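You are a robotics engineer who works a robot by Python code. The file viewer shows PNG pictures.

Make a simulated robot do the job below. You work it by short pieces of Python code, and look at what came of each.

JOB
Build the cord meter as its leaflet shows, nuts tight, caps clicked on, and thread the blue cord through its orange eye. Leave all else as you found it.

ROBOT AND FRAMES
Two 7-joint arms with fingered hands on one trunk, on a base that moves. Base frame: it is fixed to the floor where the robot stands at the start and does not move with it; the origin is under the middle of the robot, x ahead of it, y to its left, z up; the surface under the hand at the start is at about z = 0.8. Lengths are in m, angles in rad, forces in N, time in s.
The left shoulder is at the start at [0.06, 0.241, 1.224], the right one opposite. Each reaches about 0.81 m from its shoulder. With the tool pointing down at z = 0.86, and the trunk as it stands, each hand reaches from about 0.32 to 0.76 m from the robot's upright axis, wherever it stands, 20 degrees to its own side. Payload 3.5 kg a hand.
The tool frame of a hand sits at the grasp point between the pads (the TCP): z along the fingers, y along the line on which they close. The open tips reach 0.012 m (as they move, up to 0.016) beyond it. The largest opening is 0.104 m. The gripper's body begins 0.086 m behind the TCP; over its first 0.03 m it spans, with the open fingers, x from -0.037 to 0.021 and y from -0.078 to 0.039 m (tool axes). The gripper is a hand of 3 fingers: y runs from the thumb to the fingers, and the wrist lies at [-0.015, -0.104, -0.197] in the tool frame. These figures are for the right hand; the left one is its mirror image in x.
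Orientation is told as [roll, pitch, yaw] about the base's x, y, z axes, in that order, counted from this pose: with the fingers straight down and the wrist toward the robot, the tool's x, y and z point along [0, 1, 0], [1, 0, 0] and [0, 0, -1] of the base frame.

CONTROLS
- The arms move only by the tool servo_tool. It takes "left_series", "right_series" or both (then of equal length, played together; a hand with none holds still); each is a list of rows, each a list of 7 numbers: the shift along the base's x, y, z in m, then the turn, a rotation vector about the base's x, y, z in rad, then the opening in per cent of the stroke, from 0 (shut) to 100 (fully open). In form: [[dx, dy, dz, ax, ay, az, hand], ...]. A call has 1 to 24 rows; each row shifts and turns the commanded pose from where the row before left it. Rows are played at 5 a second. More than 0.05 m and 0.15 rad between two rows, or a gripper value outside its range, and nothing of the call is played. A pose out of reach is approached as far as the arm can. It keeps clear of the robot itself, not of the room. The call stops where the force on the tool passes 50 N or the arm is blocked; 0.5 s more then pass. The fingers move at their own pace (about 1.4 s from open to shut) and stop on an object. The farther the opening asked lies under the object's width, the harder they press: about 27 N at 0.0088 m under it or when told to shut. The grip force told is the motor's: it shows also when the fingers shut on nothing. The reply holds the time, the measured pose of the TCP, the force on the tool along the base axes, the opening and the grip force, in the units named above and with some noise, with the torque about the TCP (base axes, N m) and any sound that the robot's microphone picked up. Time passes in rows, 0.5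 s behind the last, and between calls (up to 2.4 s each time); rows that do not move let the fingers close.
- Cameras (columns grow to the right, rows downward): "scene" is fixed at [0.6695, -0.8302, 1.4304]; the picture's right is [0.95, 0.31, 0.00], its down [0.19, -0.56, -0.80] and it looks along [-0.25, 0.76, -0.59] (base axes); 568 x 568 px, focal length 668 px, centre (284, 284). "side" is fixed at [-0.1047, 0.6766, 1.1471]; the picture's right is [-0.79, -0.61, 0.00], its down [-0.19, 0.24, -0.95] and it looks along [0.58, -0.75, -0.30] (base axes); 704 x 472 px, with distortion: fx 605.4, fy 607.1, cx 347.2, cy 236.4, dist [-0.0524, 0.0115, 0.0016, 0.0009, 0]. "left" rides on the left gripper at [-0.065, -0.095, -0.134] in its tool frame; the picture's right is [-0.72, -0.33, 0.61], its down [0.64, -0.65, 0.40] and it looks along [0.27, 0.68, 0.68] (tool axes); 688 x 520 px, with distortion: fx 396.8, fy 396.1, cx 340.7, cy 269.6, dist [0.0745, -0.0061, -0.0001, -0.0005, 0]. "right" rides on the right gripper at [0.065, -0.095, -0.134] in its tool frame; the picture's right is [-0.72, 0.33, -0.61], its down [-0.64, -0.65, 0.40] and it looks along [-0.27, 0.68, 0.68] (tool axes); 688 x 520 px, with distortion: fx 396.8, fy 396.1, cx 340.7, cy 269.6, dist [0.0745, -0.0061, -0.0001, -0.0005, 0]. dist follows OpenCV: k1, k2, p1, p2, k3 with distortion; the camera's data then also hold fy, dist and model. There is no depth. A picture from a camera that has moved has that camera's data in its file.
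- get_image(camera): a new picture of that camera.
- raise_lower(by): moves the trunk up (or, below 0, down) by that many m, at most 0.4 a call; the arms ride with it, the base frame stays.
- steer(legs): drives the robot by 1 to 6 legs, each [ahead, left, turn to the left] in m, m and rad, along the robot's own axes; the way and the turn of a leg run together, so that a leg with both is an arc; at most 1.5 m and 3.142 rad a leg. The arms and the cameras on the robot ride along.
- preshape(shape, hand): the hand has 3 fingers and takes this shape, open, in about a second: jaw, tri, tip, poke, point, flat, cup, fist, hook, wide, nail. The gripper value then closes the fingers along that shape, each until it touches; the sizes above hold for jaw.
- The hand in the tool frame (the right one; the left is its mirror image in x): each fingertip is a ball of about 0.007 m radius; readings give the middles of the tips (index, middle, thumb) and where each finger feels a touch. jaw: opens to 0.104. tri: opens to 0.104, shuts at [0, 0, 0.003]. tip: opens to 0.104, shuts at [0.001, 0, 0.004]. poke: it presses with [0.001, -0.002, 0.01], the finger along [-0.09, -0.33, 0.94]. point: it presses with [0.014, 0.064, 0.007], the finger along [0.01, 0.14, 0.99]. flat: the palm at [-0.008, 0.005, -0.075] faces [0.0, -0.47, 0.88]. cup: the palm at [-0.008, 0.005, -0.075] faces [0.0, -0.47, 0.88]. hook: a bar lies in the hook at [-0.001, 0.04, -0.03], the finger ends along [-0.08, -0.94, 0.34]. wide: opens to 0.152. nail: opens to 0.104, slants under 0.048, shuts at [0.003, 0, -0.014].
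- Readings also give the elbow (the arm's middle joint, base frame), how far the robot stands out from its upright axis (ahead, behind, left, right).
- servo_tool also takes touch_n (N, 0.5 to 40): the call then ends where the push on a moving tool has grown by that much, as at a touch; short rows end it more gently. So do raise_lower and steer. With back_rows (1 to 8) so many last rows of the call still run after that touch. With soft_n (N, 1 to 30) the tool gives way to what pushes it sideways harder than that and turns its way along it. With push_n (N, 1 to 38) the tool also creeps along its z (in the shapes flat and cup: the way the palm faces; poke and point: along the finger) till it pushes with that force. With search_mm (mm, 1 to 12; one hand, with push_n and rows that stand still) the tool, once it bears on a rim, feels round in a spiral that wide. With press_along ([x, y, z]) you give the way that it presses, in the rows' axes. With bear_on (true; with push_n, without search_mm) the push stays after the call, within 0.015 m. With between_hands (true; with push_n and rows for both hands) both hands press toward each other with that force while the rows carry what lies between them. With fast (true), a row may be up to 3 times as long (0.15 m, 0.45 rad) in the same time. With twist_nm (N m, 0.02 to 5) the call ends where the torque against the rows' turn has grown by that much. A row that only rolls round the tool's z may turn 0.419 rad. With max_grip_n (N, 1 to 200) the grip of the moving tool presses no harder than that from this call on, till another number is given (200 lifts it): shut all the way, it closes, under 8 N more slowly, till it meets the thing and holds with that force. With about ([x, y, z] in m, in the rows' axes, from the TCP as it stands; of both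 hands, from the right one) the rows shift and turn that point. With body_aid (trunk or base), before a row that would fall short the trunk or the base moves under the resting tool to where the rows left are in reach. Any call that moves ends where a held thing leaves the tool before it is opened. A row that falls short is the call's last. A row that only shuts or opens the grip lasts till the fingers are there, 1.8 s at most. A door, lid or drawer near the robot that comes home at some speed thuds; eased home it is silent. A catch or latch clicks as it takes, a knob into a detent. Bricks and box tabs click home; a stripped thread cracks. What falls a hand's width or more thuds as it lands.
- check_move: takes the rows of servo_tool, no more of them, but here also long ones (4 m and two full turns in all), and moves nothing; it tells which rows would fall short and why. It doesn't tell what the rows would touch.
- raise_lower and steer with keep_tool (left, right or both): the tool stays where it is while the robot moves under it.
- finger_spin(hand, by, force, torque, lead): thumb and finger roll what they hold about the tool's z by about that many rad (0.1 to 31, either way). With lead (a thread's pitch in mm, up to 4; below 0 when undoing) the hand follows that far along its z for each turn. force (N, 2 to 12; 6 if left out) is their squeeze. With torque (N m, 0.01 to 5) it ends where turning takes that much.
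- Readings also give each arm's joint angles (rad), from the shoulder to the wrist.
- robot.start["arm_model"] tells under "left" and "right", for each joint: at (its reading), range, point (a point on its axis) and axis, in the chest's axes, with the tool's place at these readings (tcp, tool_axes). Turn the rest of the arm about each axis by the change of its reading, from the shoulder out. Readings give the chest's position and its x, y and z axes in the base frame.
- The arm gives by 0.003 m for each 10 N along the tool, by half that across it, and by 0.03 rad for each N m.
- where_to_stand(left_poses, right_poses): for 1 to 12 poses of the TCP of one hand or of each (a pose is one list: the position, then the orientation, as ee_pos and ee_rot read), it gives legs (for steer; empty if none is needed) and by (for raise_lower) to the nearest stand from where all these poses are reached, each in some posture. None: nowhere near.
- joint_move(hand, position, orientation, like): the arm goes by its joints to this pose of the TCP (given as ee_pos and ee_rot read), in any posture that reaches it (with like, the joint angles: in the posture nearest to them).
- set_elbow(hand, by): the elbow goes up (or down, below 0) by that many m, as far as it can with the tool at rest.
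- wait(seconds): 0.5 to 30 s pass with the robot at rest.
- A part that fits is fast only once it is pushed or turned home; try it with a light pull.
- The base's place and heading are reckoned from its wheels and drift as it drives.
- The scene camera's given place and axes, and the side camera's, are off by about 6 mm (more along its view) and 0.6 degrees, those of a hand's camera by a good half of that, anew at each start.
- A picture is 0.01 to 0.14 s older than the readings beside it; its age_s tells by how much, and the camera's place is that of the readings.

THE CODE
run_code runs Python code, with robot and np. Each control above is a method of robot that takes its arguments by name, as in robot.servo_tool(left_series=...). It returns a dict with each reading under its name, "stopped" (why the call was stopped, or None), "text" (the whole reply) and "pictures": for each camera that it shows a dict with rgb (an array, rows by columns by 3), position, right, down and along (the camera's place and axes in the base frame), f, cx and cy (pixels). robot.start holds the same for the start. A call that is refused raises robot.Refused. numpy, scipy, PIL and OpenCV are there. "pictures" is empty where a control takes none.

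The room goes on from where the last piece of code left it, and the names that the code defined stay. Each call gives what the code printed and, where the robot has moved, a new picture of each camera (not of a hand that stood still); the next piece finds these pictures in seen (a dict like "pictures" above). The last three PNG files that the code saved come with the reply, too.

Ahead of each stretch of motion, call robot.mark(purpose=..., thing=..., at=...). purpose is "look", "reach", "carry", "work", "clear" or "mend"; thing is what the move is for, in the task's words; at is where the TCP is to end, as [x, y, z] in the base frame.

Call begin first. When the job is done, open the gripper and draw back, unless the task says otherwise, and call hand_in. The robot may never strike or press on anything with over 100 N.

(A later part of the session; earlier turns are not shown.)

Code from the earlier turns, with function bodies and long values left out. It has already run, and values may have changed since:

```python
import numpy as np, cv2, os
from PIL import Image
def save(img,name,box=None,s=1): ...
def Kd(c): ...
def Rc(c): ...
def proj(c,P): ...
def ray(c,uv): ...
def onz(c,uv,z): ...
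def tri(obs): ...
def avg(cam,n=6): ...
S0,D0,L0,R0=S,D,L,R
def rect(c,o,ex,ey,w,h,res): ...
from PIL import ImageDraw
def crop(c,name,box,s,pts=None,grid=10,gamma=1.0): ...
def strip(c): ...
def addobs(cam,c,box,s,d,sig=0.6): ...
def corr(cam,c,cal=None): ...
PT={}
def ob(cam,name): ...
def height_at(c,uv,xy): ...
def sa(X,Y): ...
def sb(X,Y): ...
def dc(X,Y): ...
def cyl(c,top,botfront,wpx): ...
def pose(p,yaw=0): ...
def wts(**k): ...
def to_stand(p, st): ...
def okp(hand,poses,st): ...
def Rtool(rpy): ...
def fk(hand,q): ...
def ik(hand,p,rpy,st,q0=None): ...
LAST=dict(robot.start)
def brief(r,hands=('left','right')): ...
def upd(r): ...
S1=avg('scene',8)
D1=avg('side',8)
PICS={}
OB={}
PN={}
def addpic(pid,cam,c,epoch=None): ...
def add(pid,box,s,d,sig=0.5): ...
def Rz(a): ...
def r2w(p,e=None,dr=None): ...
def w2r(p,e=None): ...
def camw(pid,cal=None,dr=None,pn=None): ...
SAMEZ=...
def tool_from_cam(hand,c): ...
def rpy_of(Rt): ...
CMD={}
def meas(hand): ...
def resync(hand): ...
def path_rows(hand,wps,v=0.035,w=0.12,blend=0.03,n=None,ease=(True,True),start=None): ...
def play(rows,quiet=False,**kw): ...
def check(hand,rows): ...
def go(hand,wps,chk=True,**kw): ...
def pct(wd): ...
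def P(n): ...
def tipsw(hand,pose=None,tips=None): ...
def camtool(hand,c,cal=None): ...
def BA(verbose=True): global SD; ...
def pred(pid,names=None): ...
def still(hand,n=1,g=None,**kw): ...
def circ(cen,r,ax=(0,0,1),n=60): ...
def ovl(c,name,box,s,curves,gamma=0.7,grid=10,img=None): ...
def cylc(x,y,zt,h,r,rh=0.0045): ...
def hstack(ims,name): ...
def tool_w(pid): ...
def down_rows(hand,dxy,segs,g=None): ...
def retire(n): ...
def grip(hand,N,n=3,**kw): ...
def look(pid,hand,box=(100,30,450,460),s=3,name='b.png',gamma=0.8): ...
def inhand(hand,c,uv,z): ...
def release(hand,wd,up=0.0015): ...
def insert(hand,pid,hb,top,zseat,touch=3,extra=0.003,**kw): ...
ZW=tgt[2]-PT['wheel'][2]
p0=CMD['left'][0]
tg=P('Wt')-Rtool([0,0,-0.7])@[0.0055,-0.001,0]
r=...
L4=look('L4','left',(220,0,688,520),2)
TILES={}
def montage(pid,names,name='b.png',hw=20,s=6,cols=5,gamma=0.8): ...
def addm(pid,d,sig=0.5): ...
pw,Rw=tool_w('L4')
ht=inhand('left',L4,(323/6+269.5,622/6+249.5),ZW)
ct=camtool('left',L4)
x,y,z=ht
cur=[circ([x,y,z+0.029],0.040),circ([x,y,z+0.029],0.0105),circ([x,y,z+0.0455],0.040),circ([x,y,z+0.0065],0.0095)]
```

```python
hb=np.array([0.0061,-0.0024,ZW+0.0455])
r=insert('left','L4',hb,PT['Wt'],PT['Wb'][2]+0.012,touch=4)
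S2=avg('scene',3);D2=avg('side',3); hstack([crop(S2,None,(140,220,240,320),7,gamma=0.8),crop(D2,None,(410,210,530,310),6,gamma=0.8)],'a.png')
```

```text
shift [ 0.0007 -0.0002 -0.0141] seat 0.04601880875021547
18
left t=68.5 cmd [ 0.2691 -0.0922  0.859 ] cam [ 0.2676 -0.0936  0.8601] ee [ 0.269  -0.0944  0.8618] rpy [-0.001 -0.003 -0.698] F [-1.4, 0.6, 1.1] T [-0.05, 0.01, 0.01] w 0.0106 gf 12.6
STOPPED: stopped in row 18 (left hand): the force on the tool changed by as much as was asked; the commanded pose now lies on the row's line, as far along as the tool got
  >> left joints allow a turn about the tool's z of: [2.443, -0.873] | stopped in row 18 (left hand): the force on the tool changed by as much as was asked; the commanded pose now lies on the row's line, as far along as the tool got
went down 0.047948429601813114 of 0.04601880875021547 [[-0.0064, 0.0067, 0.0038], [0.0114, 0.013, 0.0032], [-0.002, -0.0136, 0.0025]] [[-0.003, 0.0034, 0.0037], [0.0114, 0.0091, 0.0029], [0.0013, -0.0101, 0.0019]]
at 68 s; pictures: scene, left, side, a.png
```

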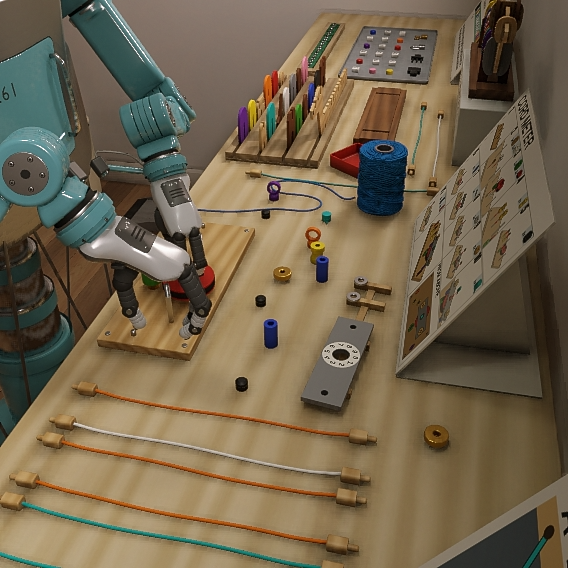

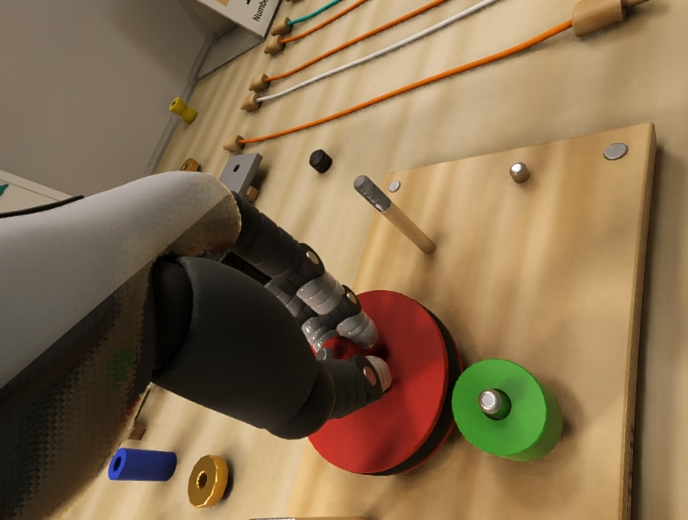

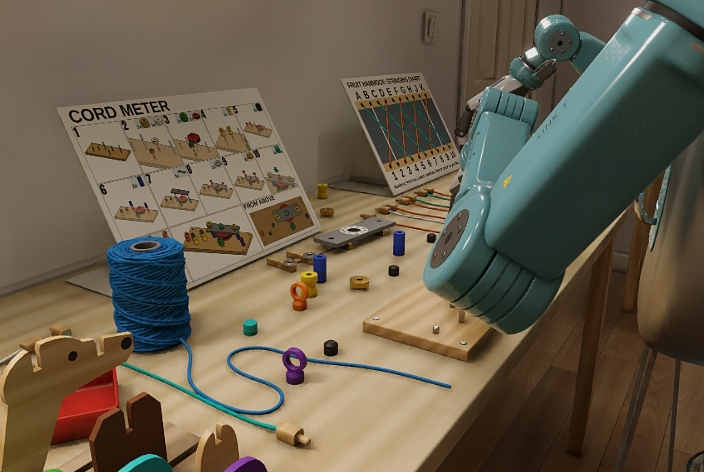

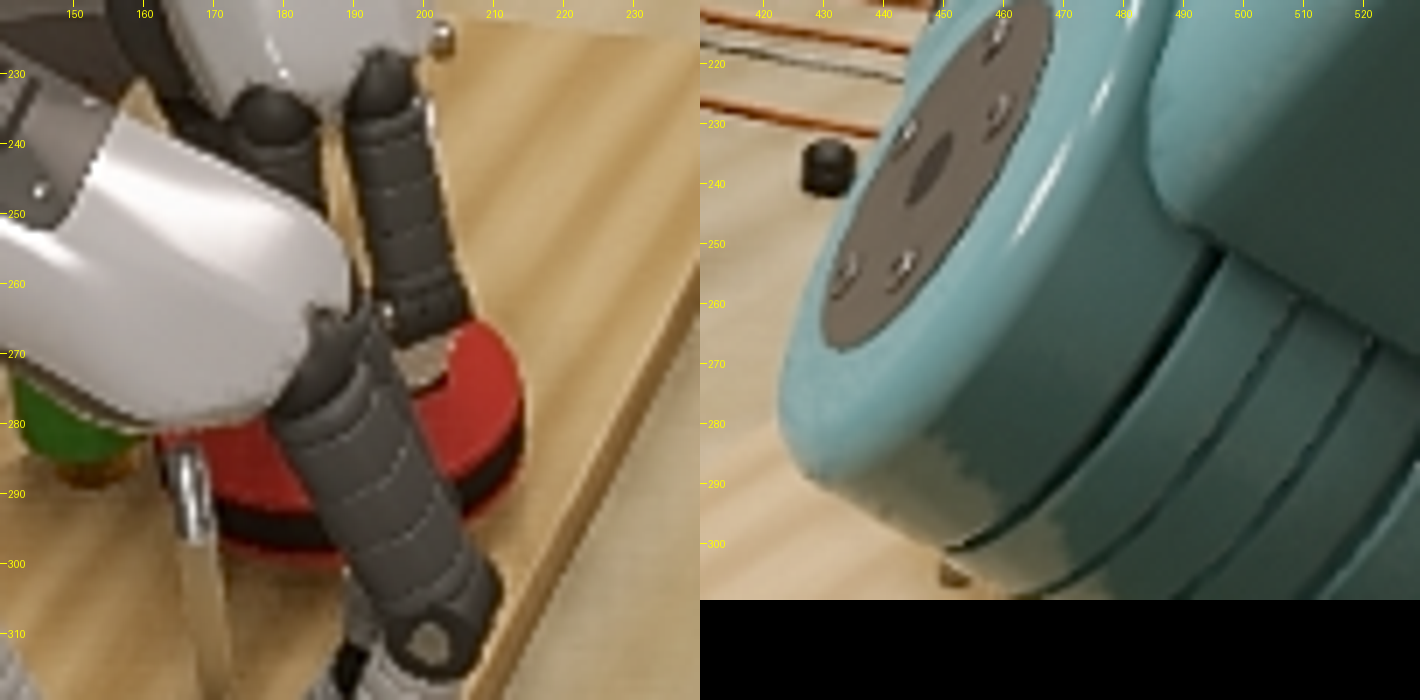

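```python
p0=CMD['left'][0]; tw=P('yel1')-Rtool([0,0,0])@[0.0045,0,0]
robot.mark(purpose='clear',thing='red wheel',at=[p0[0],p0[1],0.91])
release('left',0.031)
robot.mark(purpose='reach',thing='yellow roller',at=[tw[0],tw[1],0.823])
r=go('left',[([p0[0],p0[1],0.92],None,None),([0.39,0.04,0.915],-0.1,pct(0.04)),([tw[0],tw[1],0.89],0,None),([tw[0],tw[1],0.862],0,None)],v=0.03,blend=0.02)
L5=look('L5','left',(220,0,688,520),2,name='c.png')
montage('L5',['yel1','blueL','nutL','wash1','wash2','phL','pFL','lBL','lTL','teal'],hw=30,s=4)
x,y,z=PT['yel1']
cur=[circ([x,y,z],0.012),circ([x,y,z-0.009],0.012),circ([x,y,z-0.0165],0.009),circ([x,y,z-0.033],0.012)]
hstack([ovl(camw('L5'),None,(330,310,450,430),6,cur),ovl(camw('R11'),None,(385,155,445,215),11,cur)],'a.png')
```

```text
>> left joints allow a turn about the tool's z of: [2.443, -0.873]
released 0.0323 None
left t=73.0 cmd [0.4319 0.0715 0.862 ] cam [0.4309 0.0721 0.8633] ee [0.4327 0.0725 0.865 ] rpy [ 0.002  0.005 -0.005] F [0.6, 0.3, 0.1] T [0.03, -0.01, 0.01] w 0.0408 gf 0.1
  >> left joints allow a turn about the tool's z of: [1.745, -1.571]
{'blueL': [421, 533], 'lBL': [313, 250], 'lTL': [192, 124], 'pFL': [563, 96], 'pNL': [683, 154], 'phL': [672, 72], 'wash1': [364, 421], 'wash2': [482, 320], 'yel1': [322, 735], 'nutL': [701, 735]}
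at 73 s; pictures: scene, left, side, c.png, b.png, a.png
```

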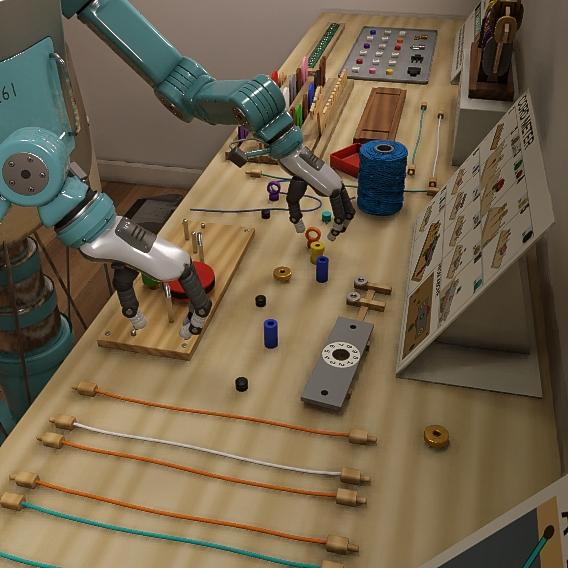

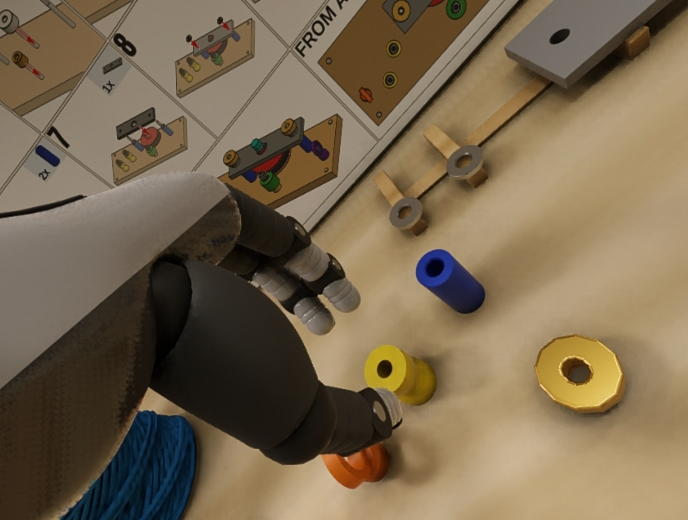

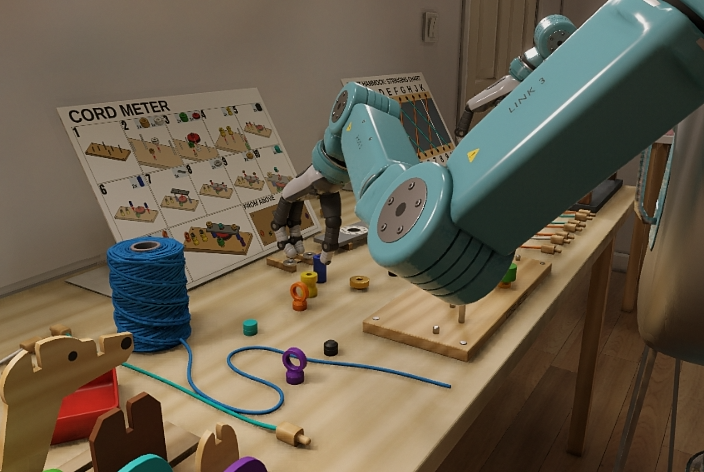

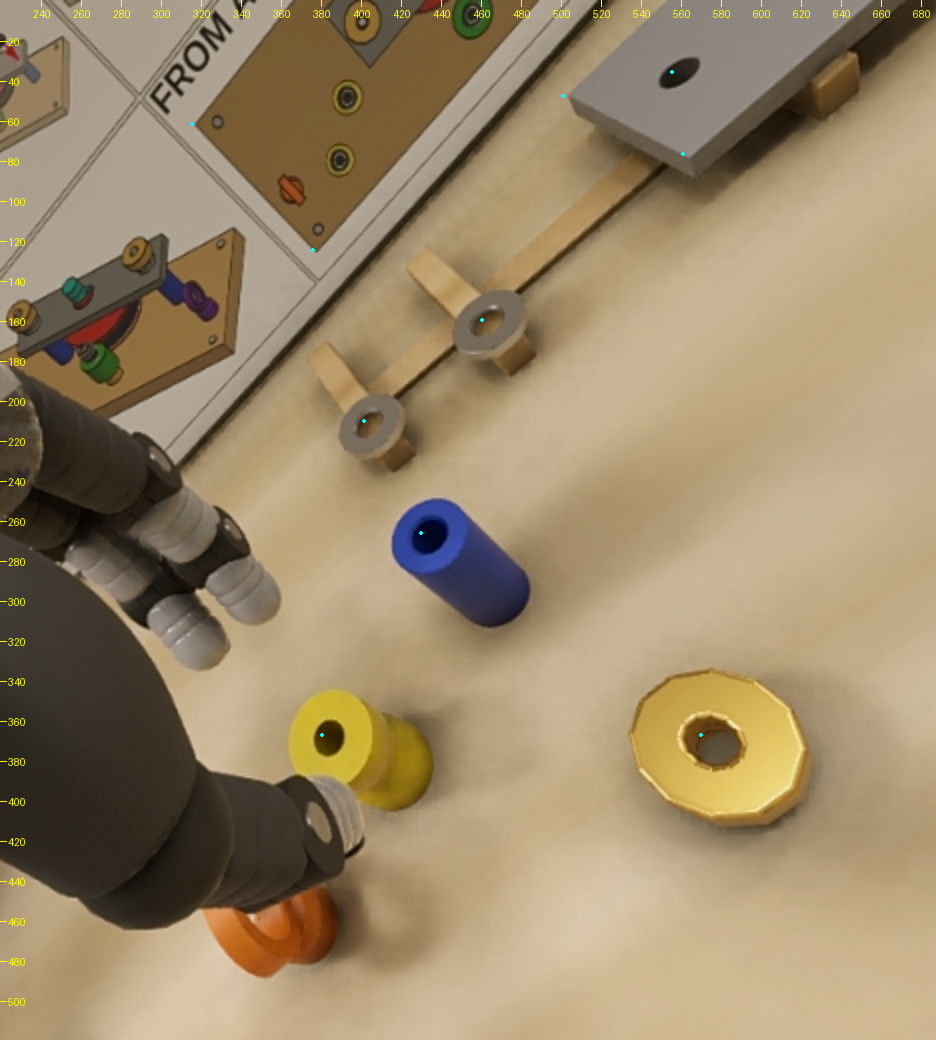

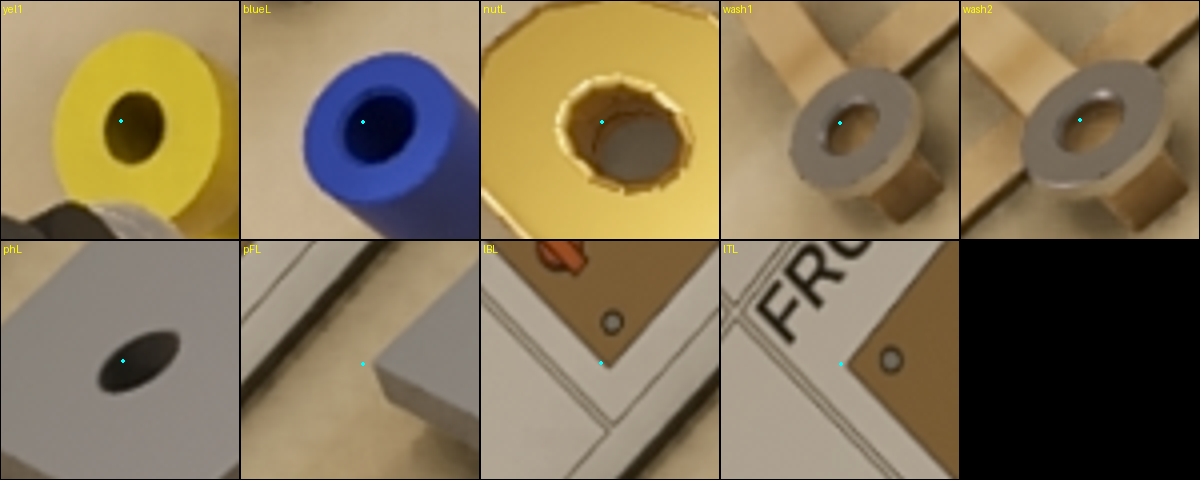

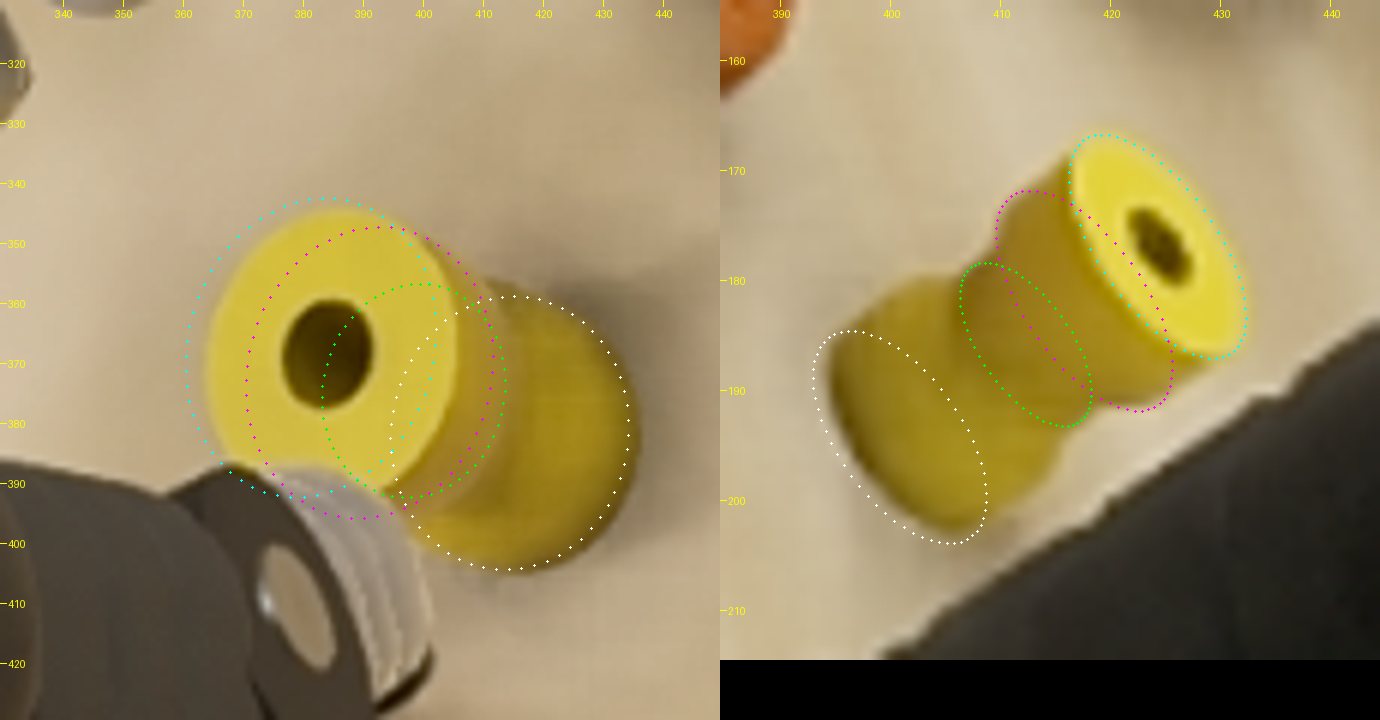

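```python
addm('L5',dict(yel1=(136,128),blueL=(379,126),nutL=(624,135),wash1=(849,128),wash2=(1091,125),phL=(139,361),pFL=(374,362),lBL=(609,367),lTL=(848,364)))
BA(False); pw,Rw=tool_w('L5'); print(PN['L5'],pw,PT['yel1'])
tgt=PT['yel1']-Rw@[0.0045,-0.001,0]; tgt[2]=PT['yel1'][2]-0.016+0.0038; d=tgt-pw; print(d); ZY=tgt[2]-PT['yel1'][2]
p0=CMD['left'][0]
r=go('left',[(p0+[d[0],d[1],-0.012],[-0.001,-0.003,0],None),(p0+d,None,None)],v=0.01,blend=0.004)
r=grip('left',9,5)
L6=avg('left',2); crop(L6,'c.png',(290,290,430,430),6,gamma=0.8)
if r['left_width']>0.007:
    retire('yel1')
    p0=CMD['left'][0]; tg=P('Y1t')-Rtool([0,0,0])@[0.006,-0.002,0]
    robot.mark(purpose='carry',thing='yellow roller to the outer pin',at=[tg[0],tg[1],0.838])
    r=go('left',[([p0[0],p0[1],0.885],None,None),([0.33,0.075,0.905],None,None),([tg[0]+0.01,tg[1],0.908],None,None),([tg[0],tg[1],0.892],None,None)],v=0.03,blend=0.015)
    print(r['left_fingertips'],r.get('left_touch'),r['left_elbow'],r['left_joint angles'])
    L7=avg('left',3); addpic('L7','left',L7)
    montage('L7',['Y1b','Y2t','Y2b','PLt','PLb','Gt','PRt','SOt','scFL','scNL','nutL','blueL','capM'])
    crop(L7,'a.png',(290,290,450,430),7,gamma=0.8)
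```

```text
[ 0.0013  0.0006  0.0005  0.0002 -0.     -0.0001] [0.4319 0.0712 0.8638] [0.4314 0.0742 0.8343]
[ 0.0005 -0.0015 -0.0417]
left t=74.6 cmd [0.4324 0.07   0.8203] cam [0.4329 0.0716 0.8209] ee [0.4328 0.0722 0.8205] rpy [ 0.002  0.005 -0.007] F [-0.5, -0.7, -1.3] T [0.01, 0.0, 0.0] w 0.0408 gf 0.1
  >> left joints allow a turn about the tool's z of: [1.745, -1.396]
left t=76.9 cmd [0.4324 0.07   0.8203] cam [0.433  0.0717 0.8208] ee [0.4328 0.0723 0.8204] rpy [ 0.002  0.005 -0.007] F [-0.8, 0.3, 0.2] T [-0.01, -0.04, 0.02] w 0.0166 gf 5.8
  >> left joints allow a turn about the tool's z of: [1.745, -1.396]
[[-0.006, 0.0095, 0.0037], [0.0108, 0.0155, 0.0034], [0.0001, -0.0176, 0.003]] [[-0.0029, 0.0065, 0.0043], [0.0106, 0.0097, 0.0033], [0.0011, -0.0117, 0.0039]]
left t=80.0 cmd [0.2052 0.0448 0.892 ] cam [0.2039 0.0438 0.893 ] ee [0.206  0.045  0.8939] rpy [ 0.001  0.002 -0.007] F [0.0, -0.5, 0.2] T [0.0, 0.0, 0.0] w 0.0154 gf 9.4
  >> left joints allow a turn about the tool's z of: [4.887, -0.349]
[[-0.007, 0.008, 0.0034], [0.0105, 0.0151, 0.003], [0.0003, -0.0168, 0.0026]] [[-0.0035, 0.0042, 0.0034], [0.0109, 0.0101, 0.0033], [0.0024, -0.0123, 0.0029]] [0.0247, 0.2907, 0.9488] [0.422, 0.344, -1.011, 2.389, -0.113, -1.922, 0.995]
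at 80 s; pictures: scene, left, side, c.png, b.png, a.png
```

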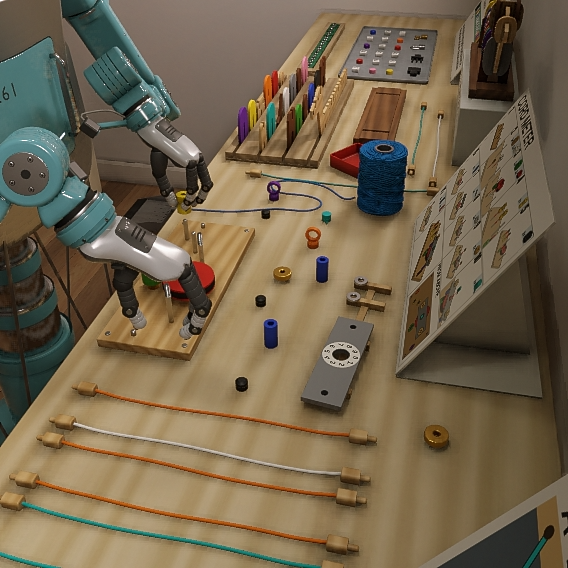

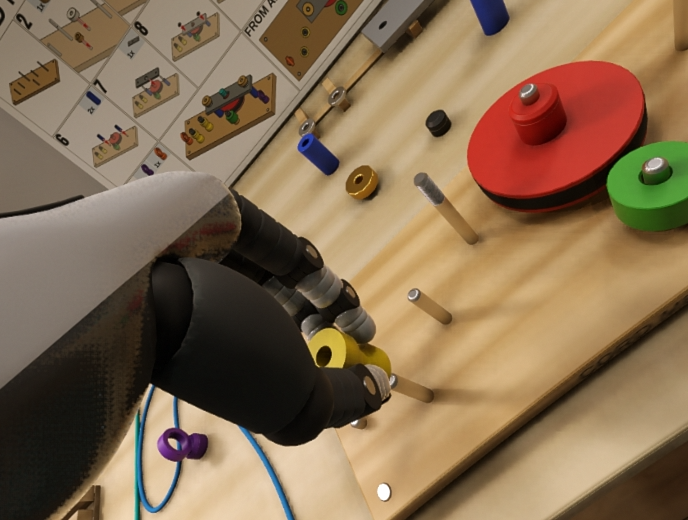

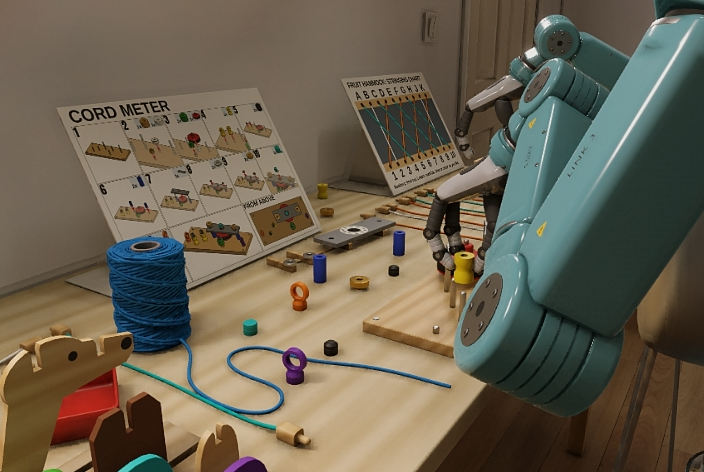

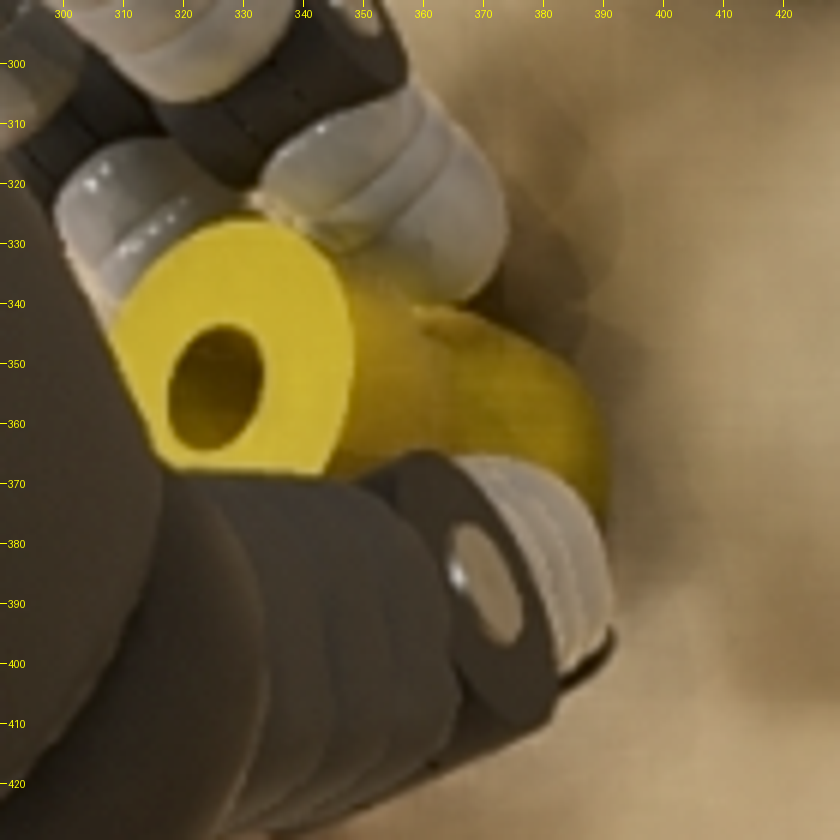

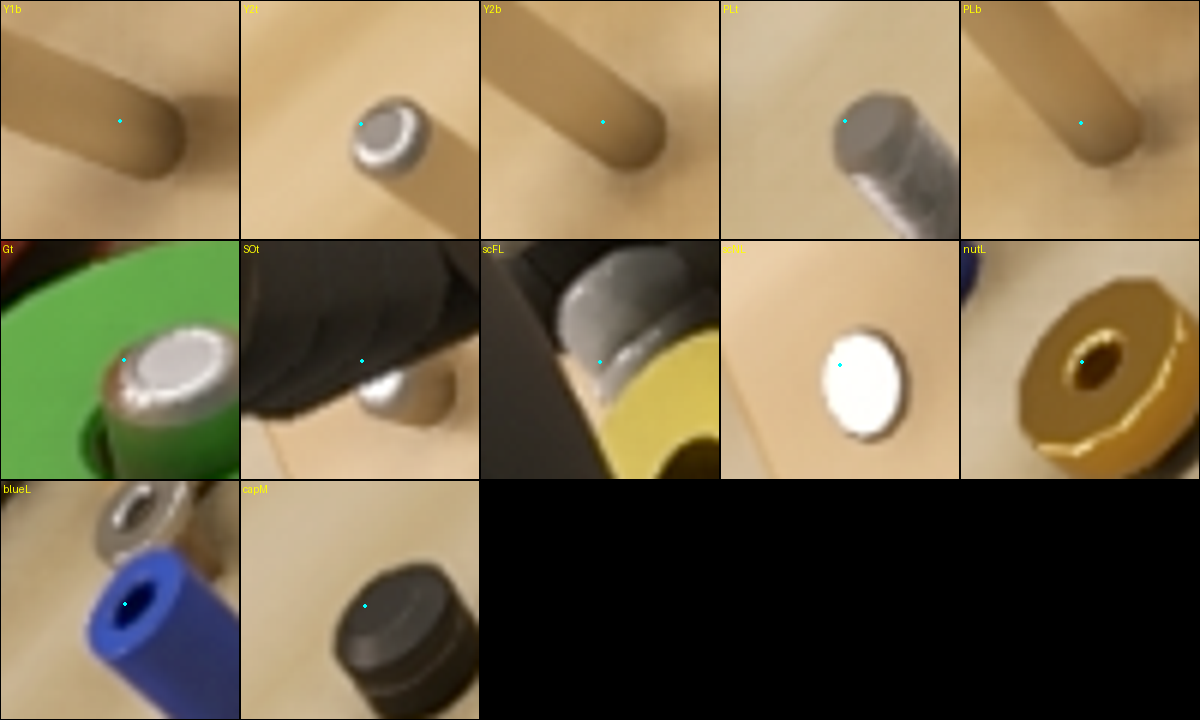

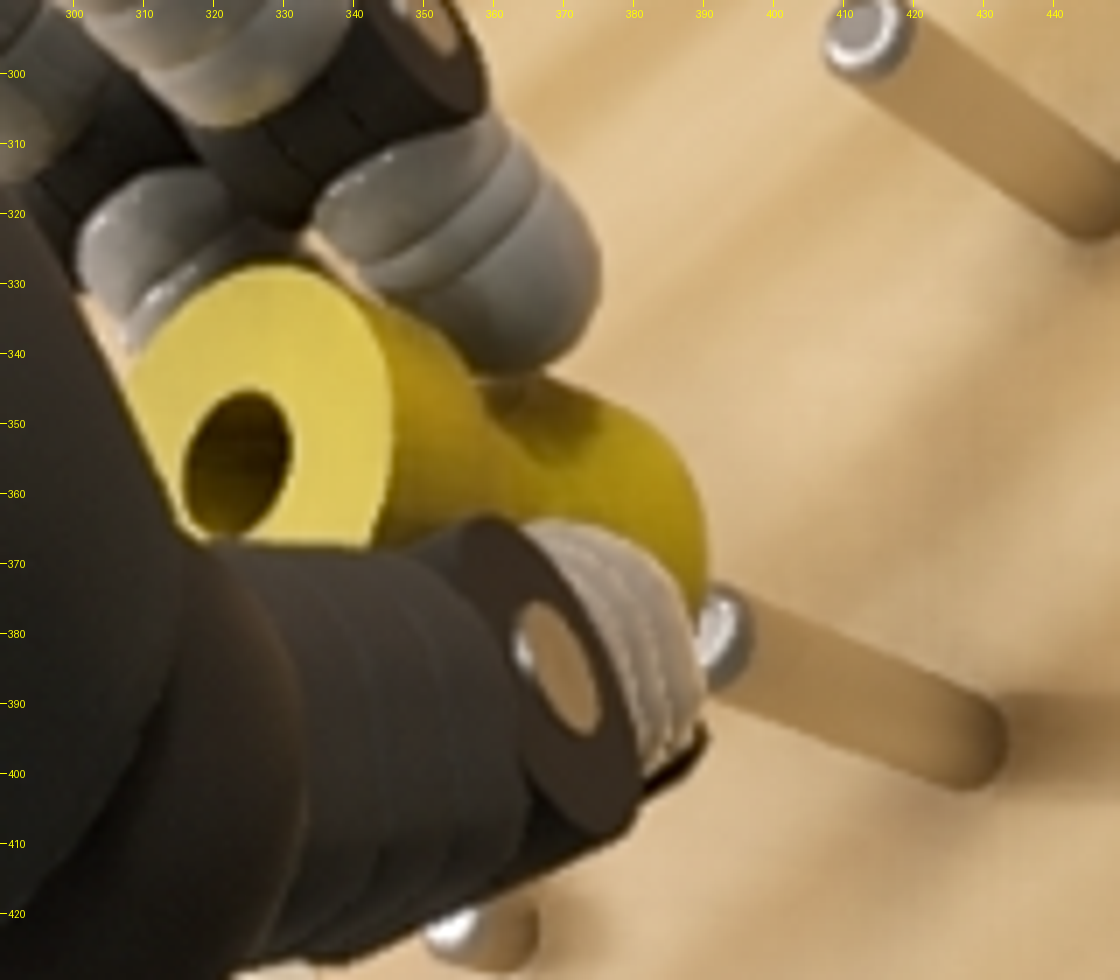

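```python
addm('L7',dict(Y1b=(147,138),Y2t=(382,131),Y2b=(629,135),PLt=(870,128),PLb=(1106,130),Gt=(174,362),scNL=(862,382),nutL=(1094,361),blueL=(135,604),capM=(381,606)))
BA(False); pw,Rw=tool_w('L7'); print(PN['L7'],pw,rpy_of(Rw))
ht=inhand('left',L7,(237/7+289.5,463/7+289.5),ZY); print(ht)
ct=camtool('left',L7); x,y,z=ht
cur=[circ([x,y,z],0.012),circ([x,y,z+0.009],0.012),circ([x,y,z+0.023],0.012),circ([x,y,z+0.032],0.012)]
h6=inhand('left',L6,(215/6+289.5,387/6+289.5),ZY); x,y,z=h6; print(h6)
cur6=[circ([x,y,z],0.012),circ([x,y,z+0.009],0.012),circ([x,y,z+0.023],0.012),circ([x,y,z+0.032],0.012)]
hstack([ovl(ct,None,(300,315,400,400),7,cur),ovl(camtool('left',L6),None,(300,315,400,400),7,cur6)],'a.png')
```

```text
[ 0.0018  0.0009  0.0002  0.0003 -0.0001  0.0001] [0.2054 0.0436 0.8932] [ 0.0012  0.002  -0.008 ]
[ 0.0077 -0.0022 -0.0122]
[ 0.0065 -0.0022 -0.0122]
at 80 s; pictures: a.png
```

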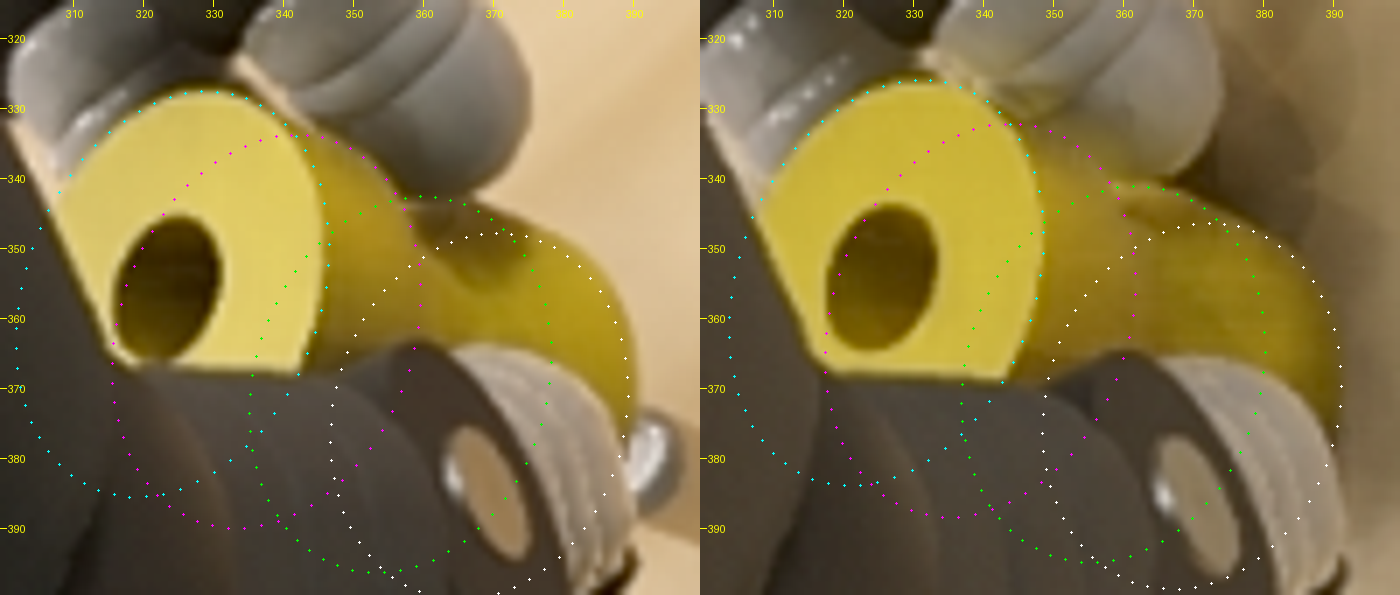

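```python
hb=np.array([0.0073,-0.0026,ZY+0.032])
r=insert('left','L7',hb,PT['Y1t'],PT['Y1b'][2],touch=4)
S2=avg('scene',3);D2=avg('side',3); hstack([crop(S2,None,(140,180,240,280),7,gamma=0.8),crop(D2,None,(410,250,530,350),6,gamma=0.8)],'a.png')
```

```text
shift [-0.0002 -0.0015 -0.0167] seat 0.05548269817909535
20
left t=84.8 cmd [0.205  0.0433 0.8335] cam [0.2046 0.0441 0.8362] ee [0.2042 0.0452 0.8381] rpy [ 0.002  0.003 -0.006] F [-1.2, -1.7, 0.1] T [0.01, 0.01, 0.0] w 0.0144 gf 8.8
STOPPED: stopped in row 20 (left hand): the force on the tool changed by as much as was asked; the commanded pose now lies on the row's line, as far along as the tool got
  >> left joints allow a turn about the tool's z of: [4.887, -0.698] | stopped in row 20 (left hand): the force on the tool changed by as much as was asked; the commanded pose now lies on the row's line, as far along as the tool got
went down 0.055817561889496714 of 0.05548269817909535 [[-0.0058, 0.0079, 0.0047], [0.0116, 0.0149, 0.0026], [0.0003, -0.0168, 0.0026]] [[-0.0029, 0.0034, 0.0039], [0.0107, 0.0093, 0.0035], [0.0018, -0.0115, 0.0017]]
at 85 s; pictures: scene, left, side, a.png
```

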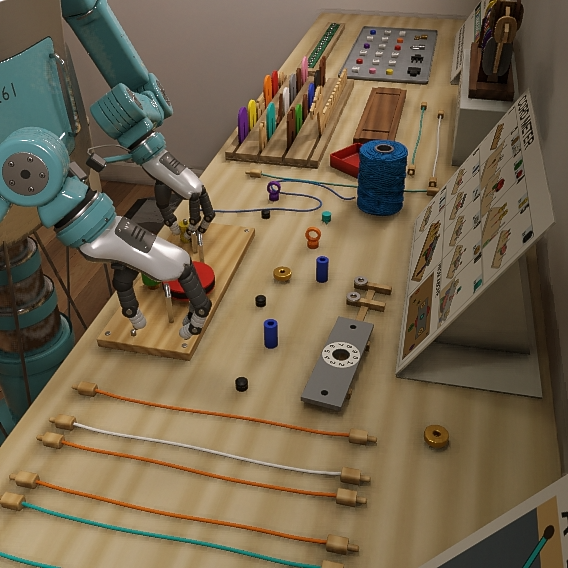

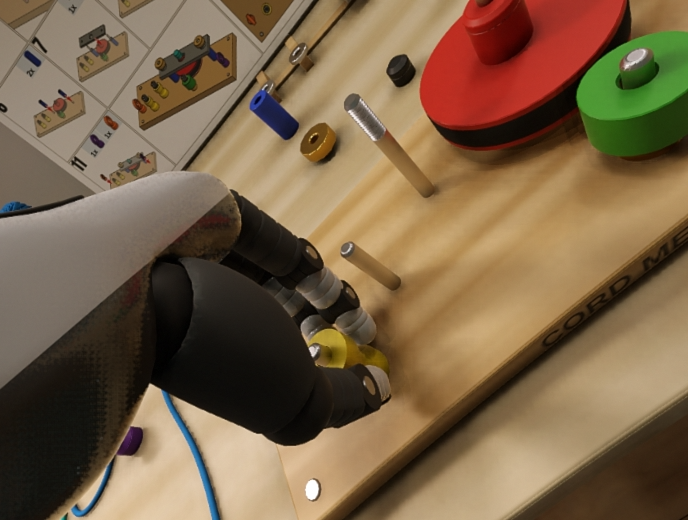

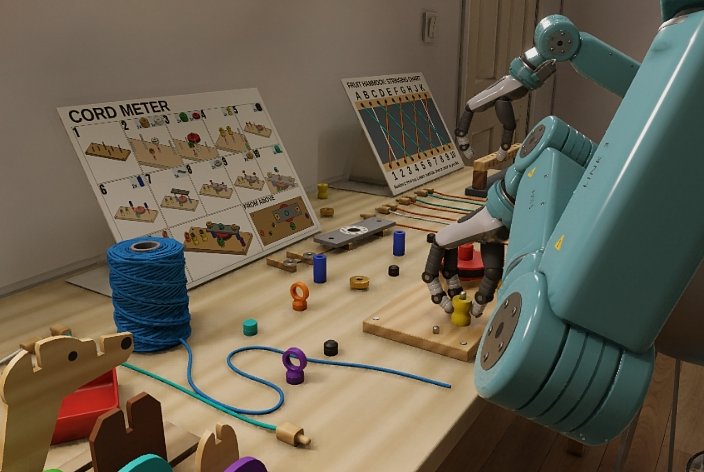

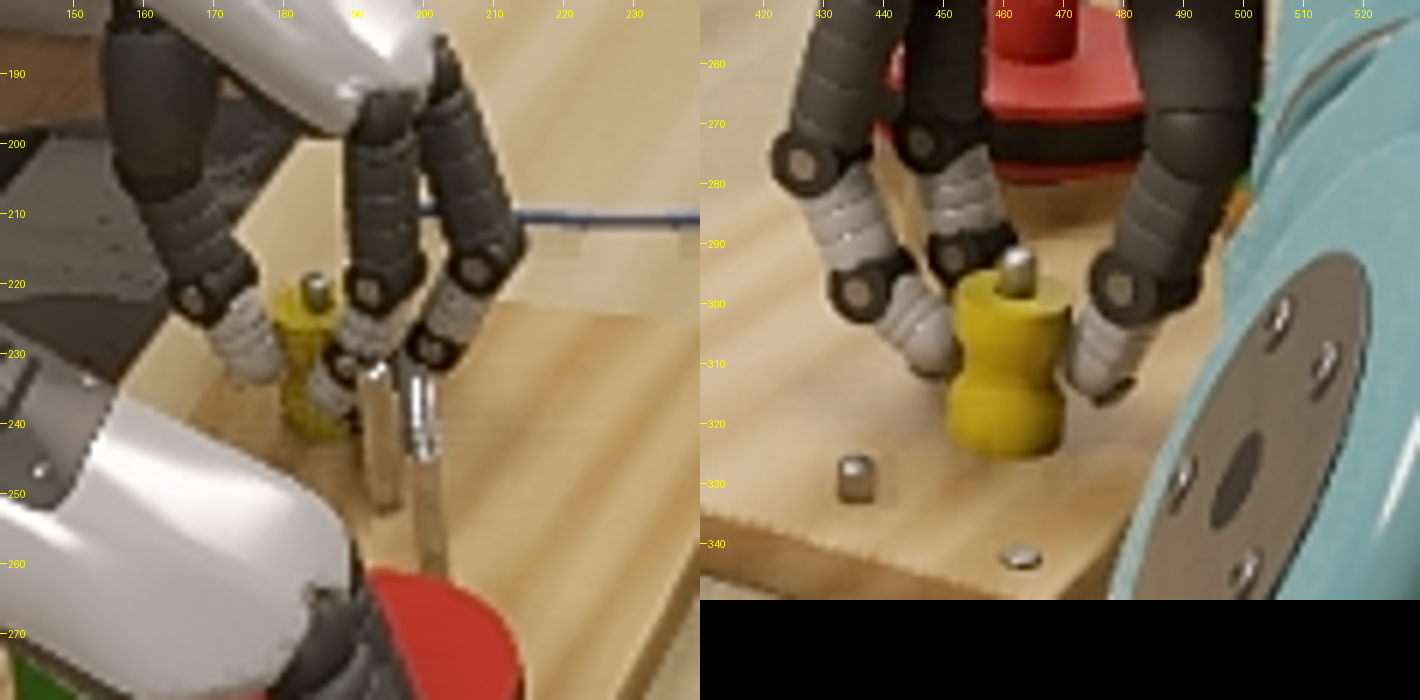

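```python
print(PT['yel2'],SD[('p','yel2')])
hstack([crop(L4,None,(170,0,320,190),4,gamma=0.7),crop(D2,None,(290,60,440,230),4,gamma=0.7)],'a.png')
hstack([crop(R0,None,(290,100,470,320),3,gamma=0.7,grid=20),crop(S0,None,(400,330,568,568),3,gamma=0.7,grid=20)],'b.png')
hstack([crop(S0,None,(0,0,200,440),2,gamma=0.7,grid=20),crop(D0,None,(440,0,704,472),2,gamma=0.7,grid=20)],'c.png')
print(LAST['stands out'],LAST['chest position'],LAST['left_elbow'],LAST['right_elbow'])
```

```text
[ 0.7793 -0.368   0.836 ] [0.0025 0.0017 0.0014]
[0.561, 0.24, 0.405, 0.534] [-0.095, -0.0303, 1.2261] [0.0005, 0.3073, 0.9464] [0.0414, -0.4841, 1.0443]
at 85 s; pictures: a.png, b.png, c.png
```

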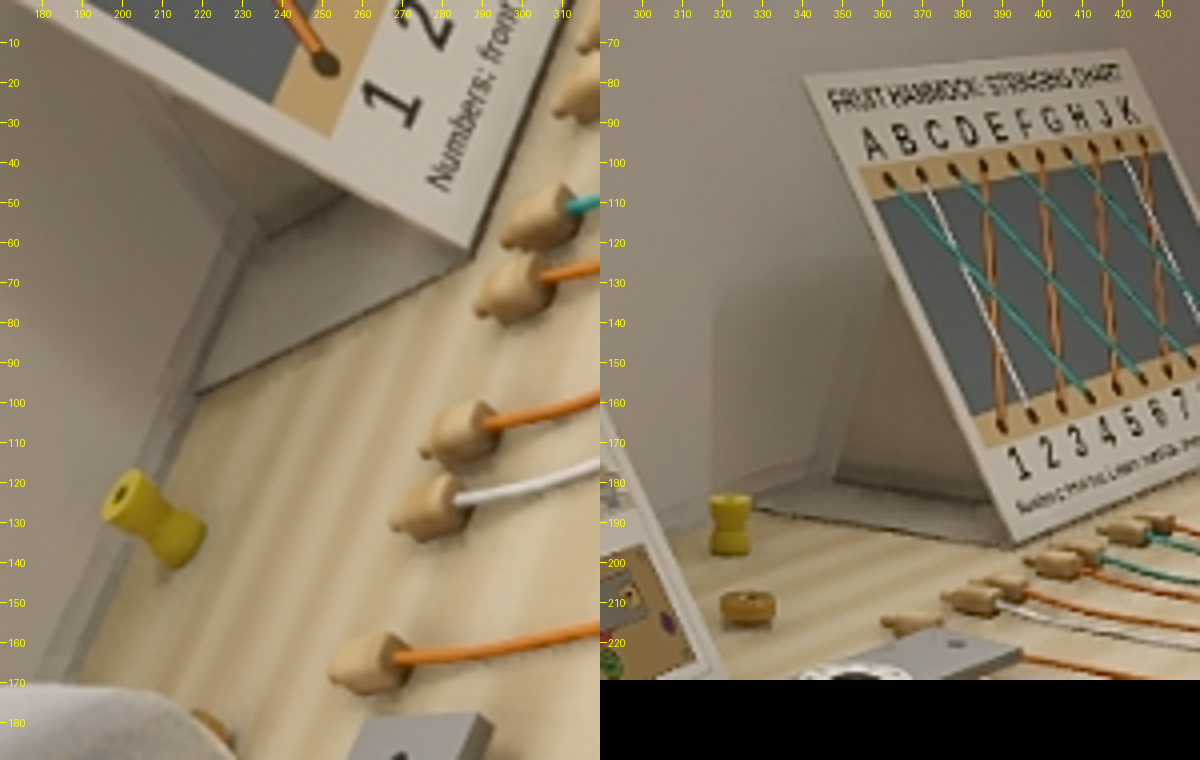

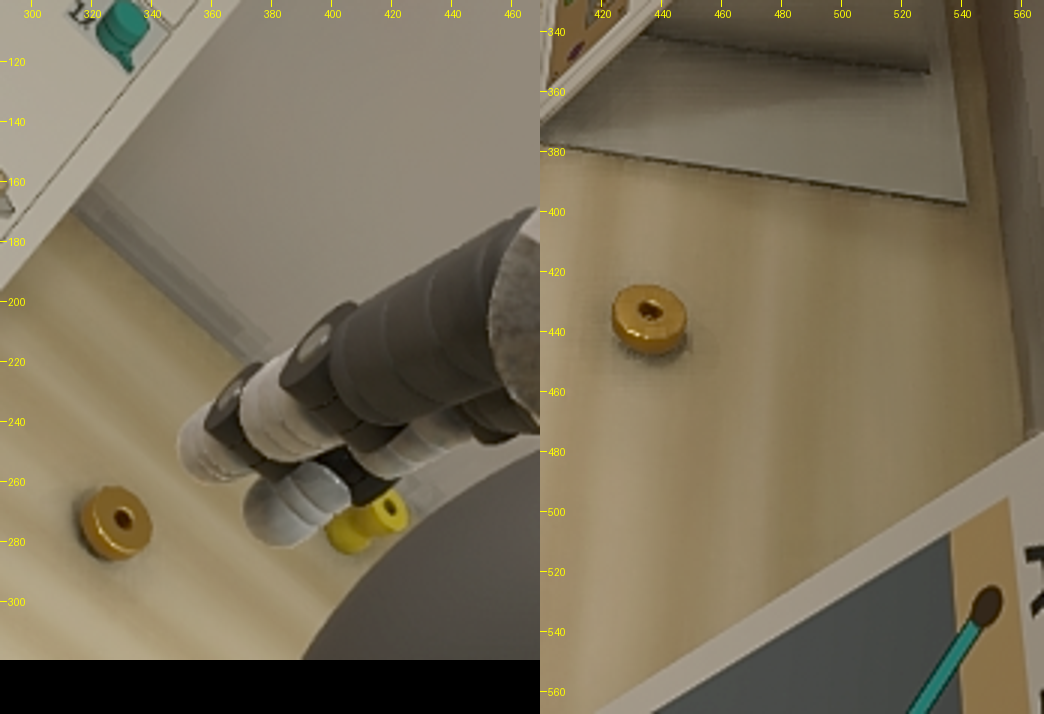

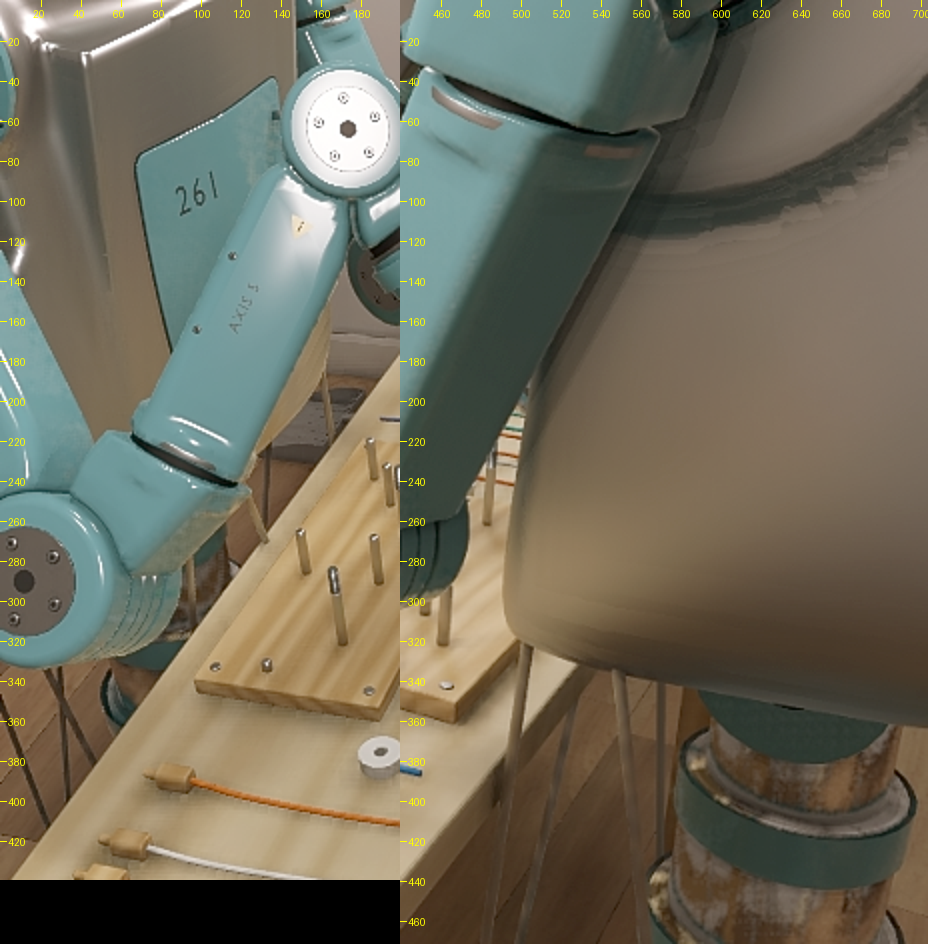

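```python
cS,cD=camw('S'),camw('D')
print('far edge',onz(cS,(549,370),0.8025),onz(cS,(561,470),0.8025),onz(camw('R0'),(315,172),0.8025),onz(camw('R0'),(365,222),0.8025),onz(camw('L4'),(186,170),0.8025),onz(camw('L4'),(217,100),0.8025))
print('leaflet rear corner',onz(cS,(542,397),0.803),'front',onz(cS,(396,377),0.803))
print('chart2 front corner',tri([(camw('L4'),(287,63)),(cD,(393,196))]),'rear',tri([(camw('L4'),(218,98)),(cD,(329,187))]))
print('near edge',onz(cS,(0,440),0.8025),onz(cS,(195,182),0.8025),onz(cD,(450,428),0.8025),onz(cD,(625,205),0.8025))
crop(S1,'a.png',(0,60,200,440),3,gamma=0.7,grid=20)
crop(D1,'b.png',(560,120,704,472),3,gamma=0.6,grid=20)
```

```text
far edge [ 0.8085 -0.0874  0.8025] [ 0.823  -0.2596  0.8025] [ 0.8161 -0.1747  0.8025] [ 0.8135 -0.2756  0.8025] [ 0.8388 -0.3101  0.8025] [ 0.8546 -0.4605  0.8025]
leaflet rear corner [ 0.8001 -0.1441  0.803 ] front [ 0.6113 -0.165   0.803 ]
chart2 front corner (array([ 0.6543, -0.4753,  0.8058]), [array([0.2, 0.1]), array([-0.1, -0.1])]) rear (array([ 0.8282, -0.4509,  0.809 ]), [array([1.3, 0.9]), array([-0.2, -1. ])])
near edge [ 0.1663 -0.4219  0.8025] [0.1147 0.276  0.8025] [0.1166 0.232  0.8025] [ 0.2041 -0.7409  0.8025]
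at 85 s; pictures: a.png, b.png
```

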